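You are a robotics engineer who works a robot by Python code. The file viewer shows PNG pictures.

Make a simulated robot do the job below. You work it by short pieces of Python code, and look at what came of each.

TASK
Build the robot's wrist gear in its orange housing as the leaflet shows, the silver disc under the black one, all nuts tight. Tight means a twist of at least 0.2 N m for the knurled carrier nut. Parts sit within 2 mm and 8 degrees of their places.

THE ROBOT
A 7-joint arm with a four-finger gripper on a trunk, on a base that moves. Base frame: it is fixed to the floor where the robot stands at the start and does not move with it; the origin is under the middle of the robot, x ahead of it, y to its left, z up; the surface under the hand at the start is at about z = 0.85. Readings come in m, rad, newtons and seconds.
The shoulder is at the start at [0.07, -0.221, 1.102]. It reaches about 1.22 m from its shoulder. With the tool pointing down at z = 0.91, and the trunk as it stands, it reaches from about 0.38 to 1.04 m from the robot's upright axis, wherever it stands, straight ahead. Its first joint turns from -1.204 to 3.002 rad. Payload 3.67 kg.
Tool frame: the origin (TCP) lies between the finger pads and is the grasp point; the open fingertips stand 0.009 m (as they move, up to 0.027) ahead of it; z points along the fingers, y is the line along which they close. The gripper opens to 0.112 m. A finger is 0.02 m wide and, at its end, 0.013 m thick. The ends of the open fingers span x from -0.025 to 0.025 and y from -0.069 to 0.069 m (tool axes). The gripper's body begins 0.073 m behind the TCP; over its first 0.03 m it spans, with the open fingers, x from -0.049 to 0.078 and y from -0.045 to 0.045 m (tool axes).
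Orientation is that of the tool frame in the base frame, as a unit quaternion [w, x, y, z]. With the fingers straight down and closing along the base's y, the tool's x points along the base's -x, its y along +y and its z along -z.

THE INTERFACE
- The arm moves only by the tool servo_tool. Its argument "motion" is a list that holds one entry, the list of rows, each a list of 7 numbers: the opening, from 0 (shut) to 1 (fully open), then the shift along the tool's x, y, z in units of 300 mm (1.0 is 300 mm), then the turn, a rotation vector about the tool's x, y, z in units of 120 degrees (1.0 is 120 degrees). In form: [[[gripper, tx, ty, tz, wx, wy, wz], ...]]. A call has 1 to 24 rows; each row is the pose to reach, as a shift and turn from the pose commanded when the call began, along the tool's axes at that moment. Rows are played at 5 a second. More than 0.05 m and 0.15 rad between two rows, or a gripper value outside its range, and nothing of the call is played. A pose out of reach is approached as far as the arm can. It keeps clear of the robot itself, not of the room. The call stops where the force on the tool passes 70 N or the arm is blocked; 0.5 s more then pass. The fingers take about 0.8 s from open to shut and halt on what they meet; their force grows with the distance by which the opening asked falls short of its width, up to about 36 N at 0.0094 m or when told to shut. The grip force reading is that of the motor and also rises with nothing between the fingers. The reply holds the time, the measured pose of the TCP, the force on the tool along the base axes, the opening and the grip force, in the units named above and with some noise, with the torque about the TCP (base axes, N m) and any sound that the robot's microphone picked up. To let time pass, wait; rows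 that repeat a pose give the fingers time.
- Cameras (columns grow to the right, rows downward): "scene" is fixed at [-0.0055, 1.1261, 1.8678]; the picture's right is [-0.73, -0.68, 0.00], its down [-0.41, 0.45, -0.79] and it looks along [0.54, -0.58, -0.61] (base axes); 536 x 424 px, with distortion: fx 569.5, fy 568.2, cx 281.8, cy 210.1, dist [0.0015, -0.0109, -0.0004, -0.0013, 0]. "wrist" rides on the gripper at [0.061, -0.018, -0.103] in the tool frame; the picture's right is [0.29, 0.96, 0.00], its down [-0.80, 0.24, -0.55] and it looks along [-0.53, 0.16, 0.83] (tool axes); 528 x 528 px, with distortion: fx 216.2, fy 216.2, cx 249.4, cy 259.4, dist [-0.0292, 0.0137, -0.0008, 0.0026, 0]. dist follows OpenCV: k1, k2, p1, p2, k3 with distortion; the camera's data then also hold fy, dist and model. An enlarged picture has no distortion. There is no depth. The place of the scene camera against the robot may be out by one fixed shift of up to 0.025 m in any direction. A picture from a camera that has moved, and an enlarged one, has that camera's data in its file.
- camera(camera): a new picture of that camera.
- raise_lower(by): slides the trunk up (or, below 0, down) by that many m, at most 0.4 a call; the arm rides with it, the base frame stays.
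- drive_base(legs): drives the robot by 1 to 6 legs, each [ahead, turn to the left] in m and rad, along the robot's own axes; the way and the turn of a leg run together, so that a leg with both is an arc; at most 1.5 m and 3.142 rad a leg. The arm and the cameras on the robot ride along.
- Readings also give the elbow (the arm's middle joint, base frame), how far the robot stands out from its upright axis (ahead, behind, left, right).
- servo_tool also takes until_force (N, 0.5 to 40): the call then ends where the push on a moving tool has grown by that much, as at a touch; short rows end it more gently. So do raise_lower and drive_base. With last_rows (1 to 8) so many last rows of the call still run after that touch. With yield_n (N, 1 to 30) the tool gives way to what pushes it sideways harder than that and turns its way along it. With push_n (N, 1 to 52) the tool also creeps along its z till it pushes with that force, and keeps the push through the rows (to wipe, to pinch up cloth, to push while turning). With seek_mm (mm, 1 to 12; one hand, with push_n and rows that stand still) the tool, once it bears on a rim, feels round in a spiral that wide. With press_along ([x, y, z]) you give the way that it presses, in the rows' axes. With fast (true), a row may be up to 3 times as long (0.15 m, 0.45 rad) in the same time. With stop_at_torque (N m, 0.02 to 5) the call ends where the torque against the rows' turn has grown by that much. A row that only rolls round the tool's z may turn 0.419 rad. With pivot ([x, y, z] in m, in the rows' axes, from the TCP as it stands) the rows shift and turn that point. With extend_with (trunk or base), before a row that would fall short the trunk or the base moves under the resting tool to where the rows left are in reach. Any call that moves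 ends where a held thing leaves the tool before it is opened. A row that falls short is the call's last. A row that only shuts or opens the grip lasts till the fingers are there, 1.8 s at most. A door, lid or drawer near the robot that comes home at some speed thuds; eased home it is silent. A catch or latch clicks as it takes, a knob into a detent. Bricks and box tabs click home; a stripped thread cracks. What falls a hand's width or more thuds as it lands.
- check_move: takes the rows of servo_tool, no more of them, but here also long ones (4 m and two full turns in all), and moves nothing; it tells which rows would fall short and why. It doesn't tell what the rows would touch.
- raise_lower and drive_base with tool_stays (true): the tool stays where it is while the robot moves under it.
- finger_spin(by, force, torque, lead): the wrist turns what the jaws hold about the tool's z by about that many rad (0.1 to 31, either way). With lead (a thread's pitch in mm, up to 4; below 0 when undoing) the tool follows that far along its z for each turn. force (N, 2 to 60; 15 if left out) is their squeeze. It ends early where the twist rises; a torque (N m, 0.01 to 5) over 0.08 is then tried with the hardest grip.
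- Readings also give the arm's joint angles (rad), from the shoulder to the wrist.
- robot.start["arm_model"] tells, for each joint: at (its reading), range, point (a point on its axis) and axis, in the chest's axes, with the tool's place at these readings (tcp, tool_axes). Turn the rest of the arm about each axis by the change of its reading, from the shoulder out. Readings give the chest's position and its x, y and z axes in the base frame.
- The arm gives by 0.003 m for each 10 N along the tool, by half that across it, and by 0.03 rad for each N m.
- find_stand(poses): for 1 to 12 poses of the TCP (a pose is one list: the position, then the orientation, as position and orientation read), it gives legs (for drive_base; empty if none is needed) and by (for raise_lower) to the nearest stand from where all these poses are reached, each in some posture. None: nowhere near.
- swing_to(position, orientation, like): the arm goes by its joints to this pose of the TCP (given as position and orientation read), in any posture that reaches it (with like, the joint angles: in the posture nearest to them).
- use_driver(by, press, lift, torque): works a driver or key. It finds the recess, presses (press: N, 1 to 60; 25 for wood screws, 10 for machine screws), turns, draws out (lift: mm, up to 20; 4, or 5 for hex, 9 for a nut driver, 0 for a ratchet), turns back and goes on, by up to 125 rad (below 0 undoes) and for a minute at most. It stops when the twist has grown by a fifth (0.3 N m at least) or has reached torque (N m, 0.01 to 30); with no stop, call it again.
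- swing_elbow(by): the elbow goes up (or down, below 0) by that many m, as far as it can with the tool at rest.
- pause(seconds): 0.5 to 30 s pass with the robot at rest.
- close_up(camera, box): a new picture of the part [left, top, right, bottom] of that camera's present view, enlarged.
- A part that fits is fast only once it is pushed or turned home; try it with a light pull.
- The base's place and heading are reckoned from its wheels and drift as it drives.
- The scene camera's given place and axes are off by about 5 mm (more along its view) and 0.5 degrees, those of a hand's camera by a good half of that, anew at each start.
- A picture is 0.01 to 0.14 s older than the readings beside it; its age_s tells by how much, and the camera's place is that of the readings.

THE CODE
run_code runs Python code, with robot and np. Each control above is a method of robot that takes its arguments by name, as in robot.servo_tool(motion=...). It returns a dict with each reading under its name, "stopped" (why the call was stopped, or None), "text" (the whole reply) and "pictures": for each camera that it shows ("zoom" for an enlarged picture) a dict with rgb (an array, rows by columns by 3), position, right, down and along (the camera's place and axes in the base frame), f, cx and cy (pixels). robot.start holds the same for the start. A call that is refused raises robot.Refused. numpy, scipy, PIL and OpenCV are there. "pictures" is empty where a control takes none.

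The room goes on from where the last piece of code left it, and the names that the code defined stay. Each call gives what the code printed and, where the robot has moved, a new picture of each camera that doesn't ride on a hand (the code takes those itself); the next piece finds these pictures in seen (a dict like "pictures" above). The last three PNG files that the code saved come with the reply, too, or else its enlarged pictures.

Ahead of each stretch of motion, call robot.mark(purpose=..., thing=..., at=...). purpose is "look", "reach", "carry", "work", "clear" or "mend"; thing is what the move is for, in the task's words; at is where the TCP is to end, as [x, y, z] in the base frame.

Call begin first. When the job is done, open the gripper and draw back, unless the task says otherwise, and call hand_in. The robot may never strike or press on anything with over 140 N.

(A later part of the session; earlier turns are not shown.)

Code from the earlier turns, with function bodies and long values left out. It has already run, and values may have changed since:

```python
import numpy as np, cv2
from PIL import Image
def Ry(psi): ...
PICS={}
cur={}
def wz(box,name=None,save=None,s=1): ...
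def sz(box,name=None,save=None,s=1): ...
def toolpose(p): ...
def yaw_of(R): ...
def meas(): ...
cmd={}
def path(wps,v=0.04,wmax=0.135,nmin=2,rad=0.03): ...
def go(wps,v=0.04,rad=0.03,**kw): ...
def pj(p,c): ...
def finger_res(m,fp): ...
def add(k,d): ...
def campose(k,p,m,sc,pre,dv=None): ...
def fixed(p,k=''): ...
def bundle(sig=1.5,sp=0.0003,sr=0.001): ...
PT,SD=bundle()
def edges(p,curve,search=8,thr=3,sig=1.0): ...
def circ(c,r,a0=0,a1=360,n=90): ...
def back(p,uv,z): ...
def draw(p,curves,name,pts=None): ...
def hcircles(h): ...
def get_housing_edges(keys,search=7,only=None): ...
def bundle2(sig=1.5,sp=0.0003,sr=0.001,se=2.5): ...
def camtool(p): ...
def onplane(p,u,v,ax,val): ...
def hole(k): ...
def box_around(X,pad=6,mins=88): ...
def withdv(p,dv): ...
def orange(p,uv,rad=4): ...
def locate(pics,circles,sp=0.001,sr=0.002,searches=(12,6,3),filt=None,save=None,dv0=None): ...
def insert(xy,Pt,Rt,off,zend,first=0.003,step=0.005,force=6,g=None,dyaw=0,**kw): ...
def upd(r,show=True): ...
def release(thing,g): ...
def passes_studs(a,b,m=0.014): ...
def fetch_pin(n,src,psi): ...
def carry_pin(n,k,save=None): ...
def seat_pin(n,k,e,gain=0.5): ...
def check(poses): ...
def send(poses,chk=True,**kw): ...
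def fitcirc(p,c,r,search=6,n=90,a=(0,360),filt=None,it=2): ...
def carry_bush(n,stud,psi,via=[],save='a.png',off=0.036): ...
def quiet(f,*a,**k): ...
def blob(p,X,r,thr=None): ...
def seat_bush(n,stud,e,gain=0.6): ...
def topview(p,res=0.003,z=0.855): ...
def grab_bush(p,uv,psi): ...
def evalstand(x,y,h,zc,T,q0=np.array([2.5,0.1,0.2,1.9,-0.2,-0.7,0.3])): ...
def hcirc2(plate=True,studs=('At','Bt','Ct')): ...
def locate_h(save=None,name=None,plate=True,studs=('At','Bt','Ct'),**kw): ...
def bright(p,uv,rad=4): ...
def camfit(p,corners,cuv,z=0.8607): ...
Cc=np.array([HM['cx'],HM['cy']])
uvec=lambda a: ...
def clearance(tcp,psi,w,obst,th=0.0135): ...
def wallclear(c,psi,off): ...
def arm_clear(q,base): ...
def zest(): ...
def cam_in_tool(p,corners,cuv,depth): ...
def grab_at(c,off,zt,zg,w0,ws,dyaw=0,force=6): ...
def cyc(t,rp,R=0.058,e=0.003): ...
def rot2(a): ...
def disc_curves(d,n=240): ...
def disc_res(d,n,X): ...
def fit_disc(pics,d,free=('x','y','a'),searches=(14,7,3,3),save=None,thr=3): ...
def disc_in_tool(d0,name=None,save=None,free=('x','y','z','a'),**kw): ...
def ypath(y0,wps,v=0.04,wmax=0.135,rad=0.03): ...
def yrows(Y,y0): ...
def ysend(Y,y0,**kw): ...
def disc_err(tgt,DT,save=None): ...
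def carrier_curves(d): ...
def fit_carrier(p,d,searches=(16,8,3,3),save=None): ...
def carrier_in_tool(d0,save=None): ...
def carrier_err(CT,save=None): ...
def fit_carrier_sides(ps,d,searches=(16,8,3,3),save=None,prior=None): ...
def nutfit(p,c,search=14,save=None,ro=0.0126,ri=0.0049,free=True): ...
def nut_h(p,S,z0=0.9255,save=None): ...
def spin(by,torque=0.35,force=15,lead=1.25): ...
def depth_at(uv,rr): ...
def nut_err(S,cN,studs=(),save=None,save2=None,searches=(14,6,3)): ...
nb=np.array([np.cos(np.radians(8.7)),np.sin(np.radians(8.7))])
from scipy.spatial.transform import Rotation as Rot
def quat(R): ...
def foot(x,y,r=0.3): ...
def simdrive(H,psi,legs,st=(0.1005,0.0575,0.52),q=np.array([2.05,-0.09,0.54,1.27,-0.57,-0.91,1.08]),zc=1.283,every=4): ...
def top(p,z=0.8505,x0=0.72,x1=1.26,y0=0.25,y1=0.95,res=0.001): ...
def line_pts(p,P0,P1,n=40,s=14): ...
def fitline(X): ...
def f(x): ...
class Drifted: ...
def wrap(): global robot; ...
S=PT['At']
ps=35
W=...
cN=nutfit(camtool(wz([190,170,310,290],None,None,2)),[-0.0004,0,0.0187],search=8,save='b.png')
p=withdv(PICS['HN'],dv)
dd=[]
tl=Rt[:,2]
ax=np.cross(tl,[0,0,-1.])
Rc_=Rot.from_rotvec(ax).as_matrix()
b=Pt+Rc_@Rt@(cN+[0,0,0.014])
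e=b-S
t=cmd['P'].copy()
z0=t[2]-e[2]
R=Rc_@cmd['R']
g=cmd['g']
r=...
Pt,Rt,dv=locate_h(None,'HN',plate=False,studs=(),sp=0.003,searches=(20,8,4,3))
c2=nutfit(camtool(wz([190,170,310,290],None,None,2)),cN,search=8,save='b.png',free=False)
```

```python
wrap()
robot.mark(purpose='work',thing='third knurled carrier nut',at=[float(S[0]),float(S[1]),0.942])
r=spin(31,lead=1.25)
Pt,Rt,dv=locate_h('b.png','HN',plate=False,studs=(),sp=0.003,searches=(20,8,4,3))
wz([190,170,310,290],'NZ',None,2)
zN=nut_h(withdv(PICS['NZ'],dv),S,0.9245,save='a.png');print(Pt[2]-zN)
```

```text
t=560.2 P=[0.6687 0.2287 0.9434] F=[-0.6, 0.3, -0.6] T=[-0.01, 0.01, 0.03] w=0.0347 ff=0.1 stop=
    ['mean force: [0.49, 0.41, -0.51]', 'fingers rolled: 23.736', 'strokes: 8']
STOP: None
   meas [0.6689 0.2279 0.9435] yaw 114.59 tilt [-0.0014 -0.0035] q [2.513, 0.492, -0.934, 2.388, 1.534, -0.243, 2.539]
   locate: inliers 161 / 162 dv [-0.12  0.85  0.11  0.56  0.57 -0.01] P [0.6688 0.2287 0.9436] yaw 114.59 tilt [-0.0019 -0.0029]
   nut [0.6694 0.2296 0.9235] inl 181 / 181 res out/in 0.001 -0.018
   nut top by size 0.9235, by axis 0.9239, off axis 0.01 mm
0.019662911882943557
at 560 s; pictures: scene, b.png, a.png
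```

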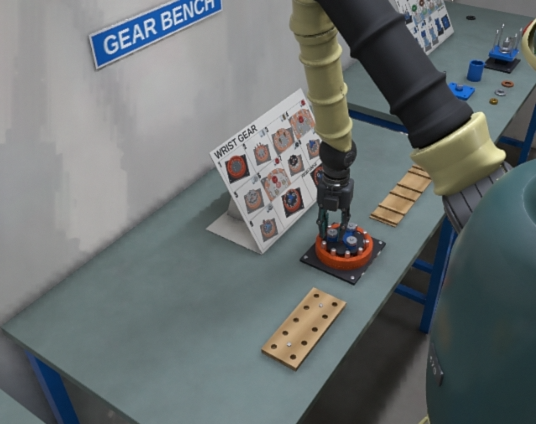

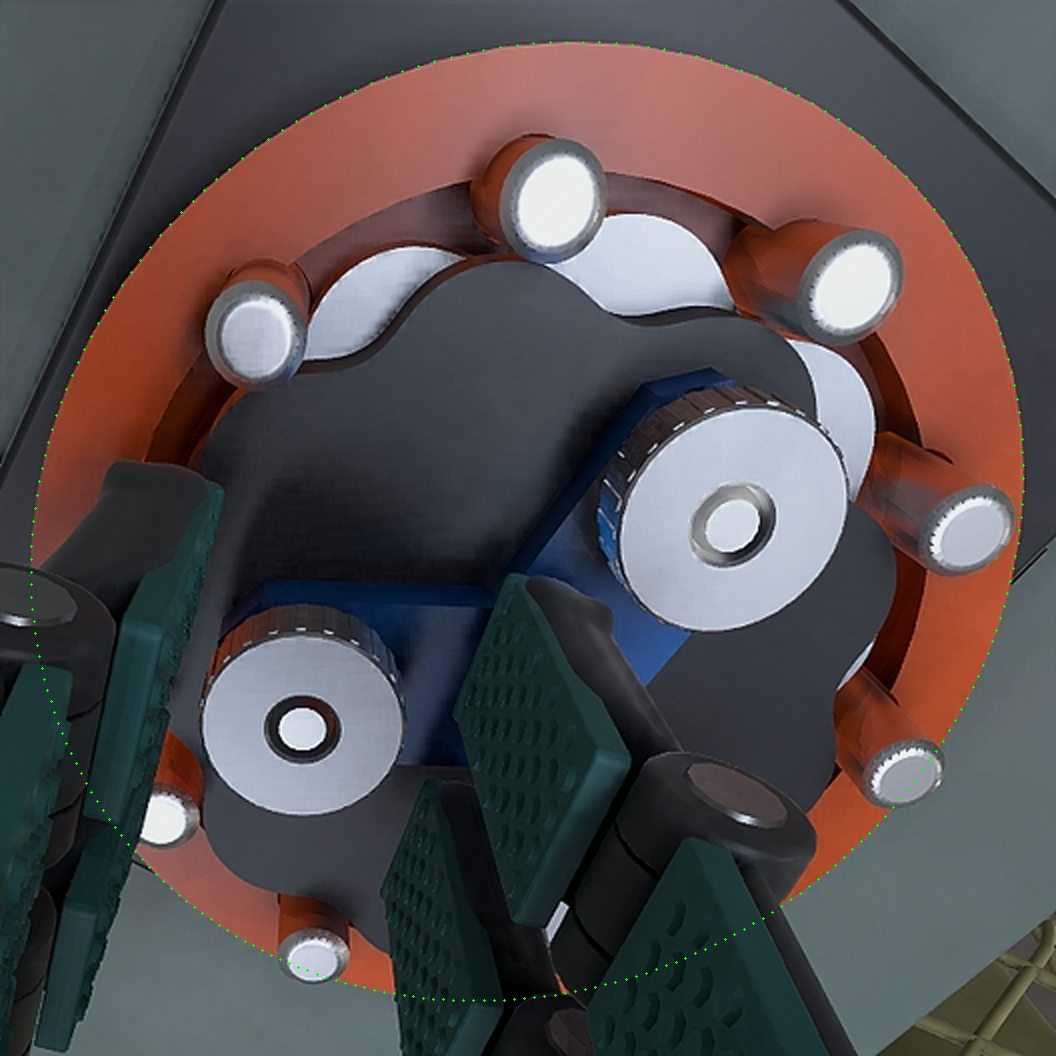

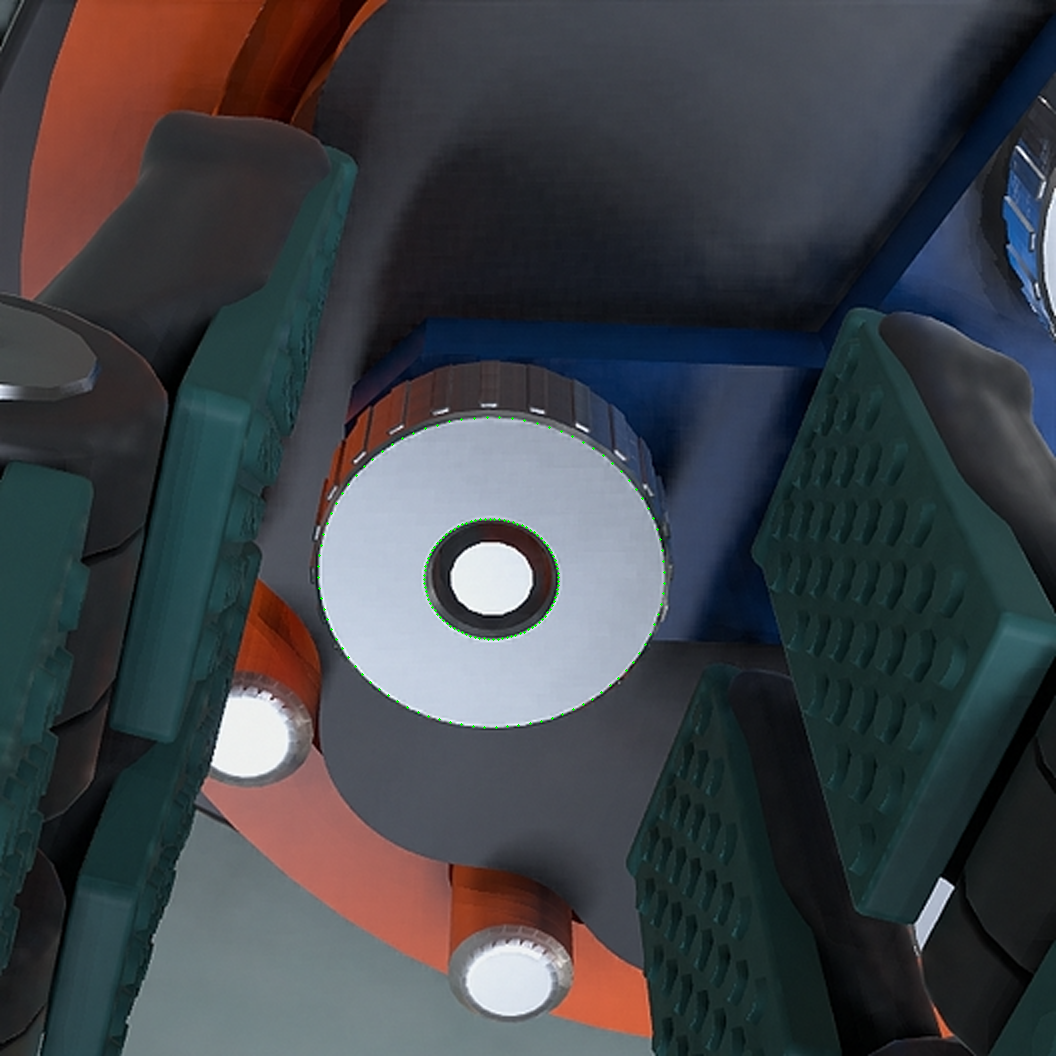

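```python
wrap()
r=spin(7,lead=1.25)
Pt,Rt,dv=locate_h('b.png','HN',plate=False,studs=(),sp=0.003,searches=(20,8,4,3))
wz([190,170,310,290],'NZ',None,2)
zN=nut_h(withdv(PICS['NZ'],dv),S,0.9235,save='a.png');print(Pt[2]-zN);print(r['text'])
```

```text
t=580.3 P=[0.6705 0.2278 0.9427] F=[-0.6, -0.7, -0.1] T=[-0.02, -0.02, 0.03] w=0.0347 ff=0.0 stop=the twist at the wrist rose to the torque asked for
    ['mean force: [-0.12, -0.34, 0.12]', 'fingers rolled: 1.658', 'strokes: 3', 'stopped: the twist at the wrist rose to the torque asked for']
STOP: the twist at the wrist rose to the torque asked for
   meas [0.6693 0.2279 0.9436] yaw -128.85 tilt [-0.0077 -0.0035] q [2.683, 0.6, -0.929, 2.382, 0.993, -0.052, 0.991]
   locate: inliers 135 / 139 dv [ 0.89  2.27  0.16 -1.07  0.46 -0.02] P [0.6702 0.2302 0.9438] yaw -128.85 tilt [-0.0081 -0.0046]
   nut [0.6695 0.2293 0.9233] inl 177 / 179 res out/in 0.001 -0.019
   nut top by size 0.9233, by axis 0.9234, off axis 0.04 mm
0.020360426049629732
time_s: 580.3
position: [0.6765, 0.2263, 0.9427]
orientation: [-0.001, 0.903, 0.429, -0.005]
wrist_force: [-0.6, -0.7, -0.1]
mean force: [-0.12, -0.34, 0.12]
wrist_torque: [-0.02, -0.02, 0.03]
gripper_width: 0.0347
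finger_force: 0.0
joint angles: [2.683, 0.6, -0.929, 2.382, 0.993, -0.052, 0.991]
elbow: [0.6389, 0.2644, 1.6462]
trunk travel left (down, up): [-0.732, 0.108]
robot x, y, heading: [0.0636, 0.4574, 0.779]
stands out: [0.359, 0.28, 0.3, 0.656]
chest position: [0.0655, 0.4549, 1.2838]
chest axes: [[0.7109, 0.7033, -0.0001], [-0.7033, 0.7109, 0.0006], [0.0005, -0.0003, 1.0]]
fingers rolled: 1.658
strokes: 3
stopped: the twist at the wrist rose to the torque asked for
at 580 s; pictures: scene, b.png, a.png
```

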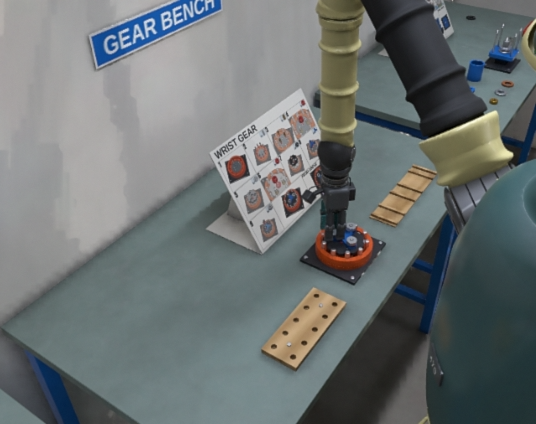

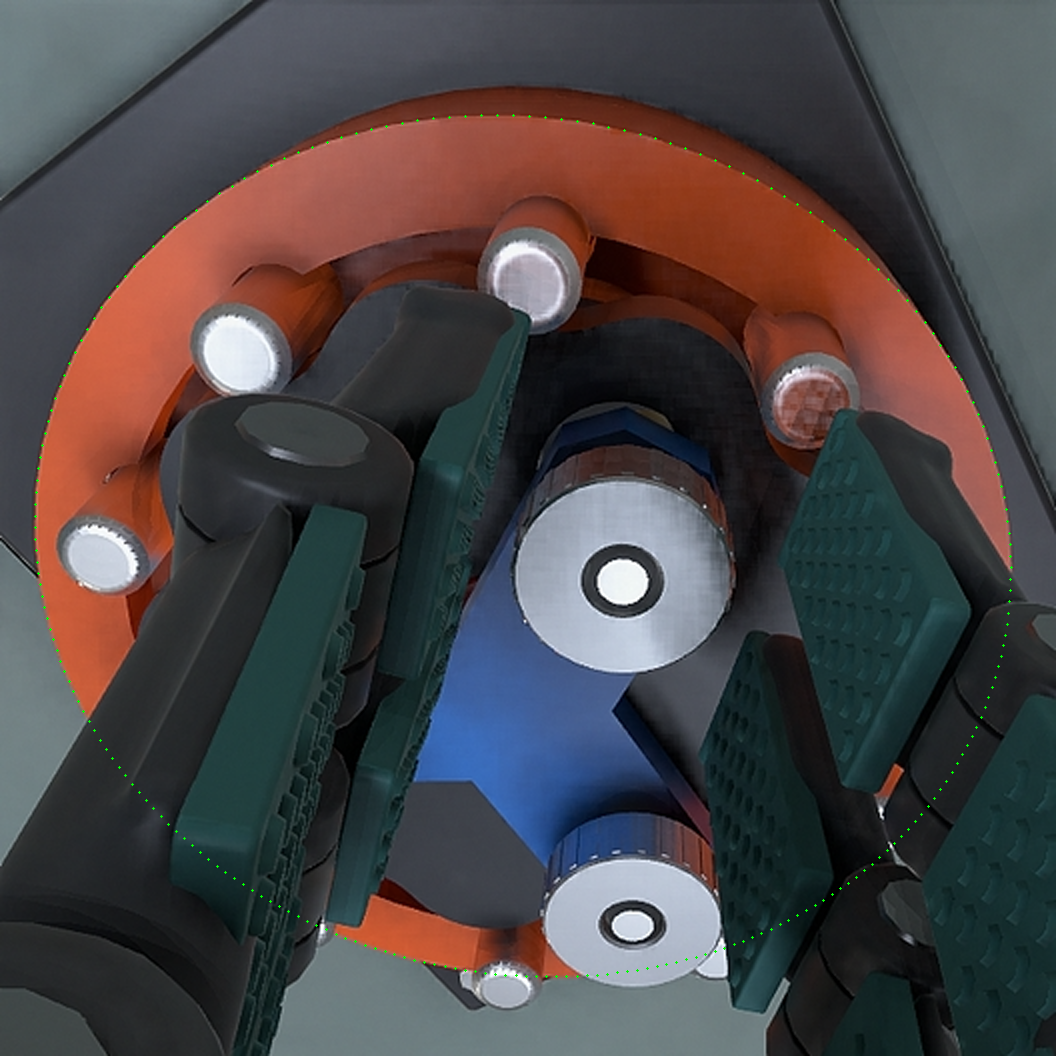

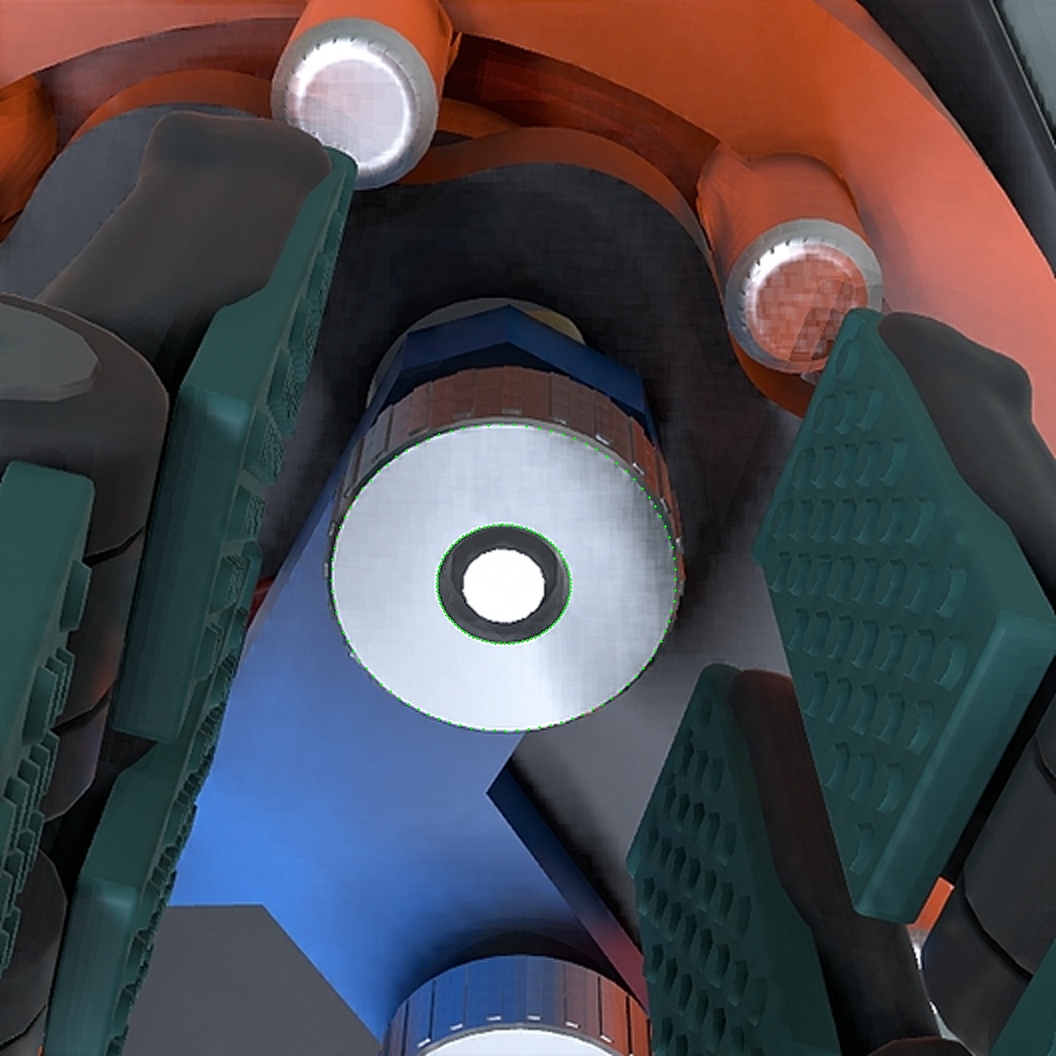

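```python
wrap()
cmd['P']=(cur['P']+cur['mP'])/2;cmd['R']=cur['mR'].copy();cmd['g']=0.035
top_=np.r_[cmd['P'][:2]+[0.0,0.03],1.08]
robot.mark(purpose='clear',thing='wrist gear',at=list(map(float,top_)))
r=go([(np.r_[cmd['P'][:2],0.985],cmd['R'],0.036),(top_,Ry(yaw_of(cmd['R'])),0.112)],v=0.035,rad=0.02)
Pt,Rt,dv=locate_h(None,'HF',plate=False,studs=(),sp=0.003,searches=(30,12,4,3))
Image.fromarray(PICS['HF']['rgb']).save('a.png')
sz([311,205,379,276],'SF2','b.png',2)
sz([190,70,450,380],None,'c.png',2);
```

```text
t=582.2 P=[0.6686 0.2587 1.0797] F=[-0.7, 0.1, 0.7] T=[-0.01, -0.01, 0.02] w=0.1116 ff=0.1 stop=
   meas [0.6703 0.258  1.0807] yaw -128.82 tilt [-0.0005 -0.0049] | cmd [0.6699 0.2578 1.08  ] q [2.623, 0.148, -1.052, 2.438, 0.906, -0.48, 1.173]
   locate: inliers 223 / 226 dv [-0.86  2.79  0.46  0.11  0.72 -0.05] P [0.6695 0.2608 1.0812] yaw -128.82 tilt [-0.0013 -0.0047]
at 582 s; pictures: scene, a.png, b.png, c.png
```

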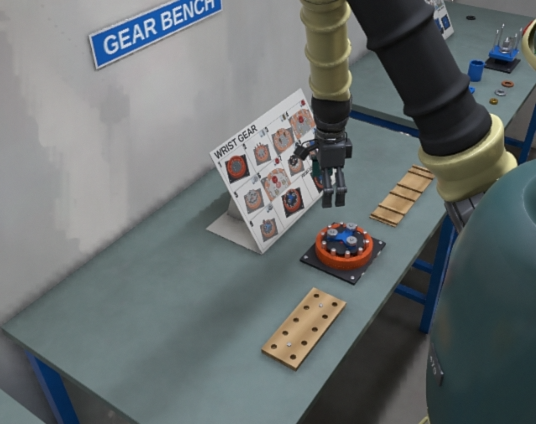

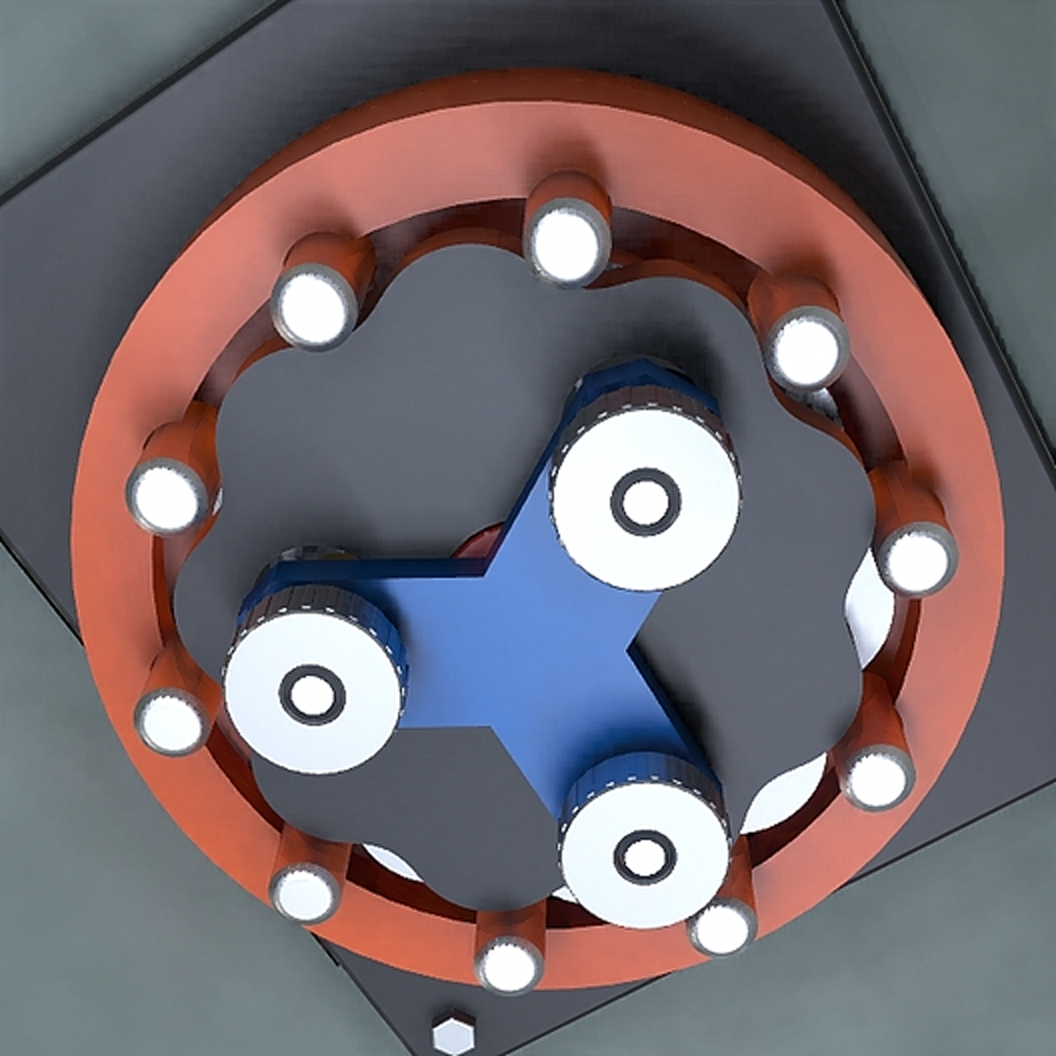

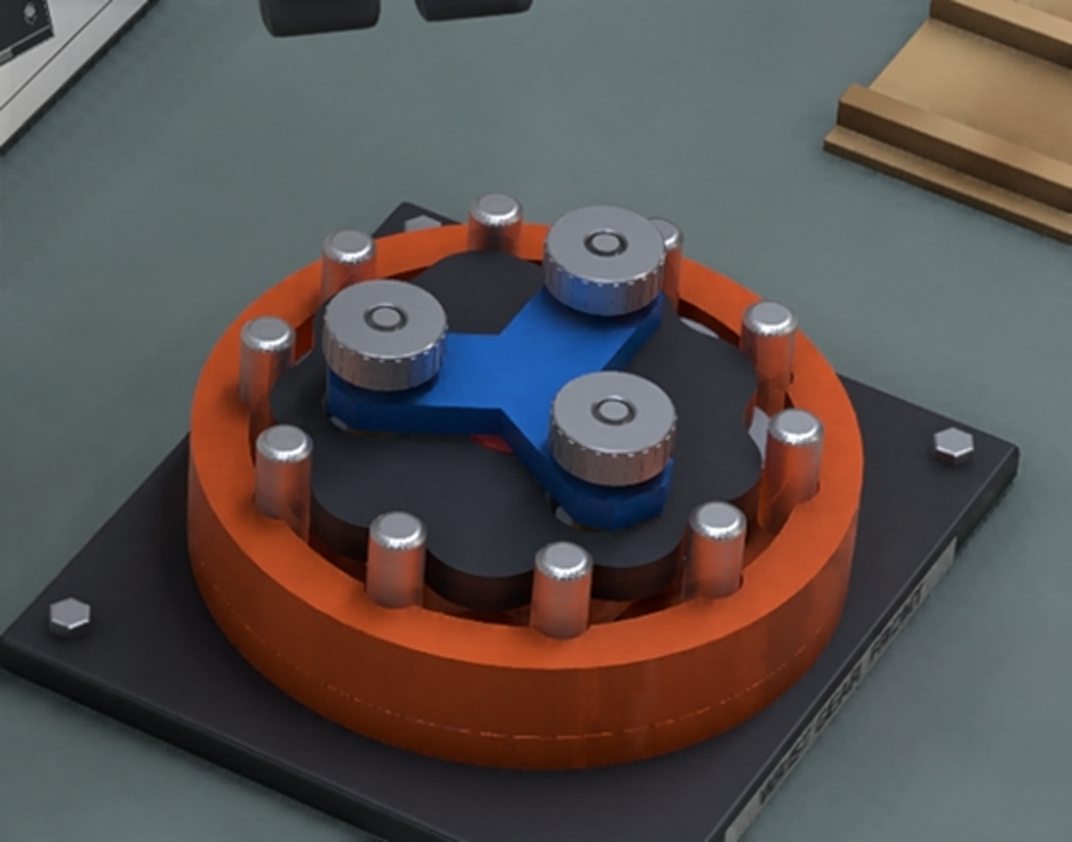

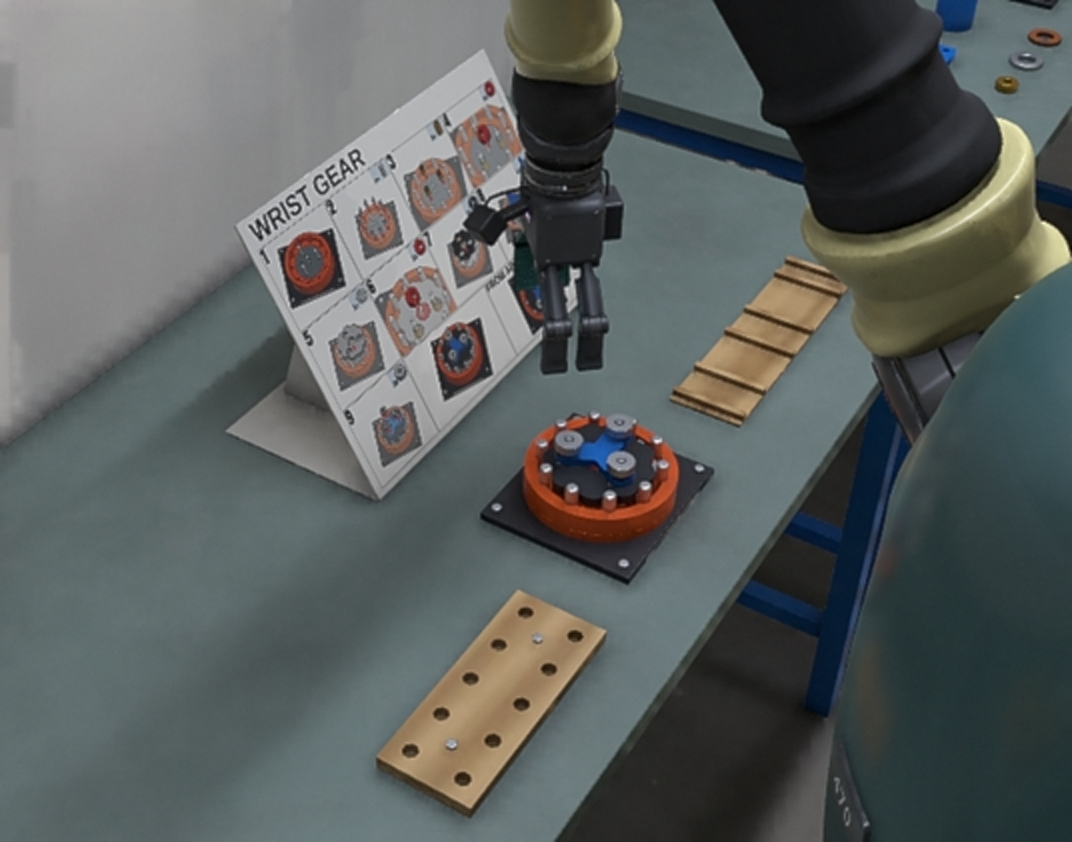

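```python
p=withdv(PICS['HF'],dv);s=fixed(PICS['SF2'])
for k in ('At','Bt','Ct'):
    c=nutfit(p,[*PT[k][:2],0.9234],search=6);print(k,'off stud mm',np.round((c[:2]-PT[k][:2])*1e3,2),'top',round(c[2],4))
wp=[(567,242),(808,348),(916,559),(877,776),(720,928),(509,964),(304,893),(172,720),(167,495),(314,306)]
sp_=[(267,330),(284,440),(398,526),(563,557),(716,517),(797,424),(769,316),None,(496,207),(348,244)]
def ray(p,uv):
    X=back(p,np.array([uv],float),0.9)[0];d=X-p['position'];return np.array(p['position']),d/np.linalg.norm(d)
for a_,b_ in zip(wp,sp_):
    if b_ is None:X=back(p,np.array([a_],float),0.9082)[0]
    else:
        Rs=[ray(p,a_),ray(s,b_)];M=sum(np.eye(3)-np.outer(d,d) for o,d in Rs);X=np.linalg.solve(M,sum((np.eye(3)-np.outer(d,d))@o for o,d in Rs))
    v=X[:2]-Cc;print('pin r %.1f mm, angle %.1f, top %.4f'%(np.linalg.norm(v)*1e3,np.degrees(np.arctan2(v[1],v[0])),X[2]),'(one view)' if b_ is None else '')
```

```text
nut [0.6695 0.2295 0.9233] inl 158 / 181 res out/in 0.025 -0.068
At off stud mm [-0.12  0.14] top 0.9233
   nut [0.6494 0.1779 0.9234] inl 149 / 181 res out/in 0.012 -0.068
Bt off stud mm [0.05 0.07] top 0.9234
   nut [0.6147 0.2211 0.9234] inl 161 / 181 res out/in 0.017 -0.041
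Ct off stud mm [-0.11 -0.03] top 0.9233
pin r 65.2 mm, angle 63.8, top 0.9420 
pin r 55.1 mm, angle 16.6, top 0.8689 
pin r 81.6 mm, angle -39.4, top 0.7934 
pin r 110.4 mm, angle -67.3, top 0.7684 
pin r 100.1 mm, angle -89.8, top 0.8108 
pin r 72.0 mm, angle -117.0, top 0.8754 
pin r 46.9 mm, angle -159.7, top 0.9363 
pin r 57.3 mm, angle 169.6, top 0.9082 (one view)
pin r 58.6 mm, angle 107.1, top 0.9953 
pin r 68.9 mm, angle 85.9, top 0.9841
at 582 s; pictures: none, as the robot has not moved
```

```python
ang=lambda P:np.degrees(np.arctan2(*(P[:2]-Cc)[::-1]))
S2=[b_ for b_ in sp_ if b_];As=[ang(back(s,np.array([b_],float),0.908)[0]) for b_ in S2]
for a_ in wp:
    X=back(p,np.array([a_],float),0.908)[0];d_=[abs((x-ang(X)+180)%360-180) for x in As];j=int(np.argmin(d_));one=d_[j]>8
    if not one:
        Rs=[ray(p,a_),ray(s,S2[j])];M=sum(np.eye(3)-np.outer(d,d) for o,d in Rs);X=np.linalg.solve(M,sum((np.eye(3)-np.outer(d,d))@o for o,d in Rs))
    print('pin r %.1f mm, angle %.1f, top %.4f'%(np.linalg.norm(X[:2]-Cc)*1e3,ang(X),X[2]),'(one view)' if one else '')
```

```text
pin r 58.6 mm, angle 63.1, top 0.9084 
pin r 58.4 mm, angle 27.3, top 0.9086 
pin r 57.5 mm, angle -8.0, top 0.9085 
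pin r 57.6 mm, angle -44.7, top 0.9079 
pin r 57.8 mm, angle -81.2, top 0.9080 (one view)
pin r 57.4 mm, angle -117.3, top 0.9076 
pin r 57.9 mm, angle -153.6, top 0.9077 
pin r 57.5 mm, angle 170.0, top 0.9079 
pin r 57.9 mm, angle 133.9, top 0.9080 
pin r 58.2 mm, angle 98.6, top 0.9085
at 582 s; pictures: none, as the robot has not moved
```

Request:
hand_in()

```text
Handed in.
```

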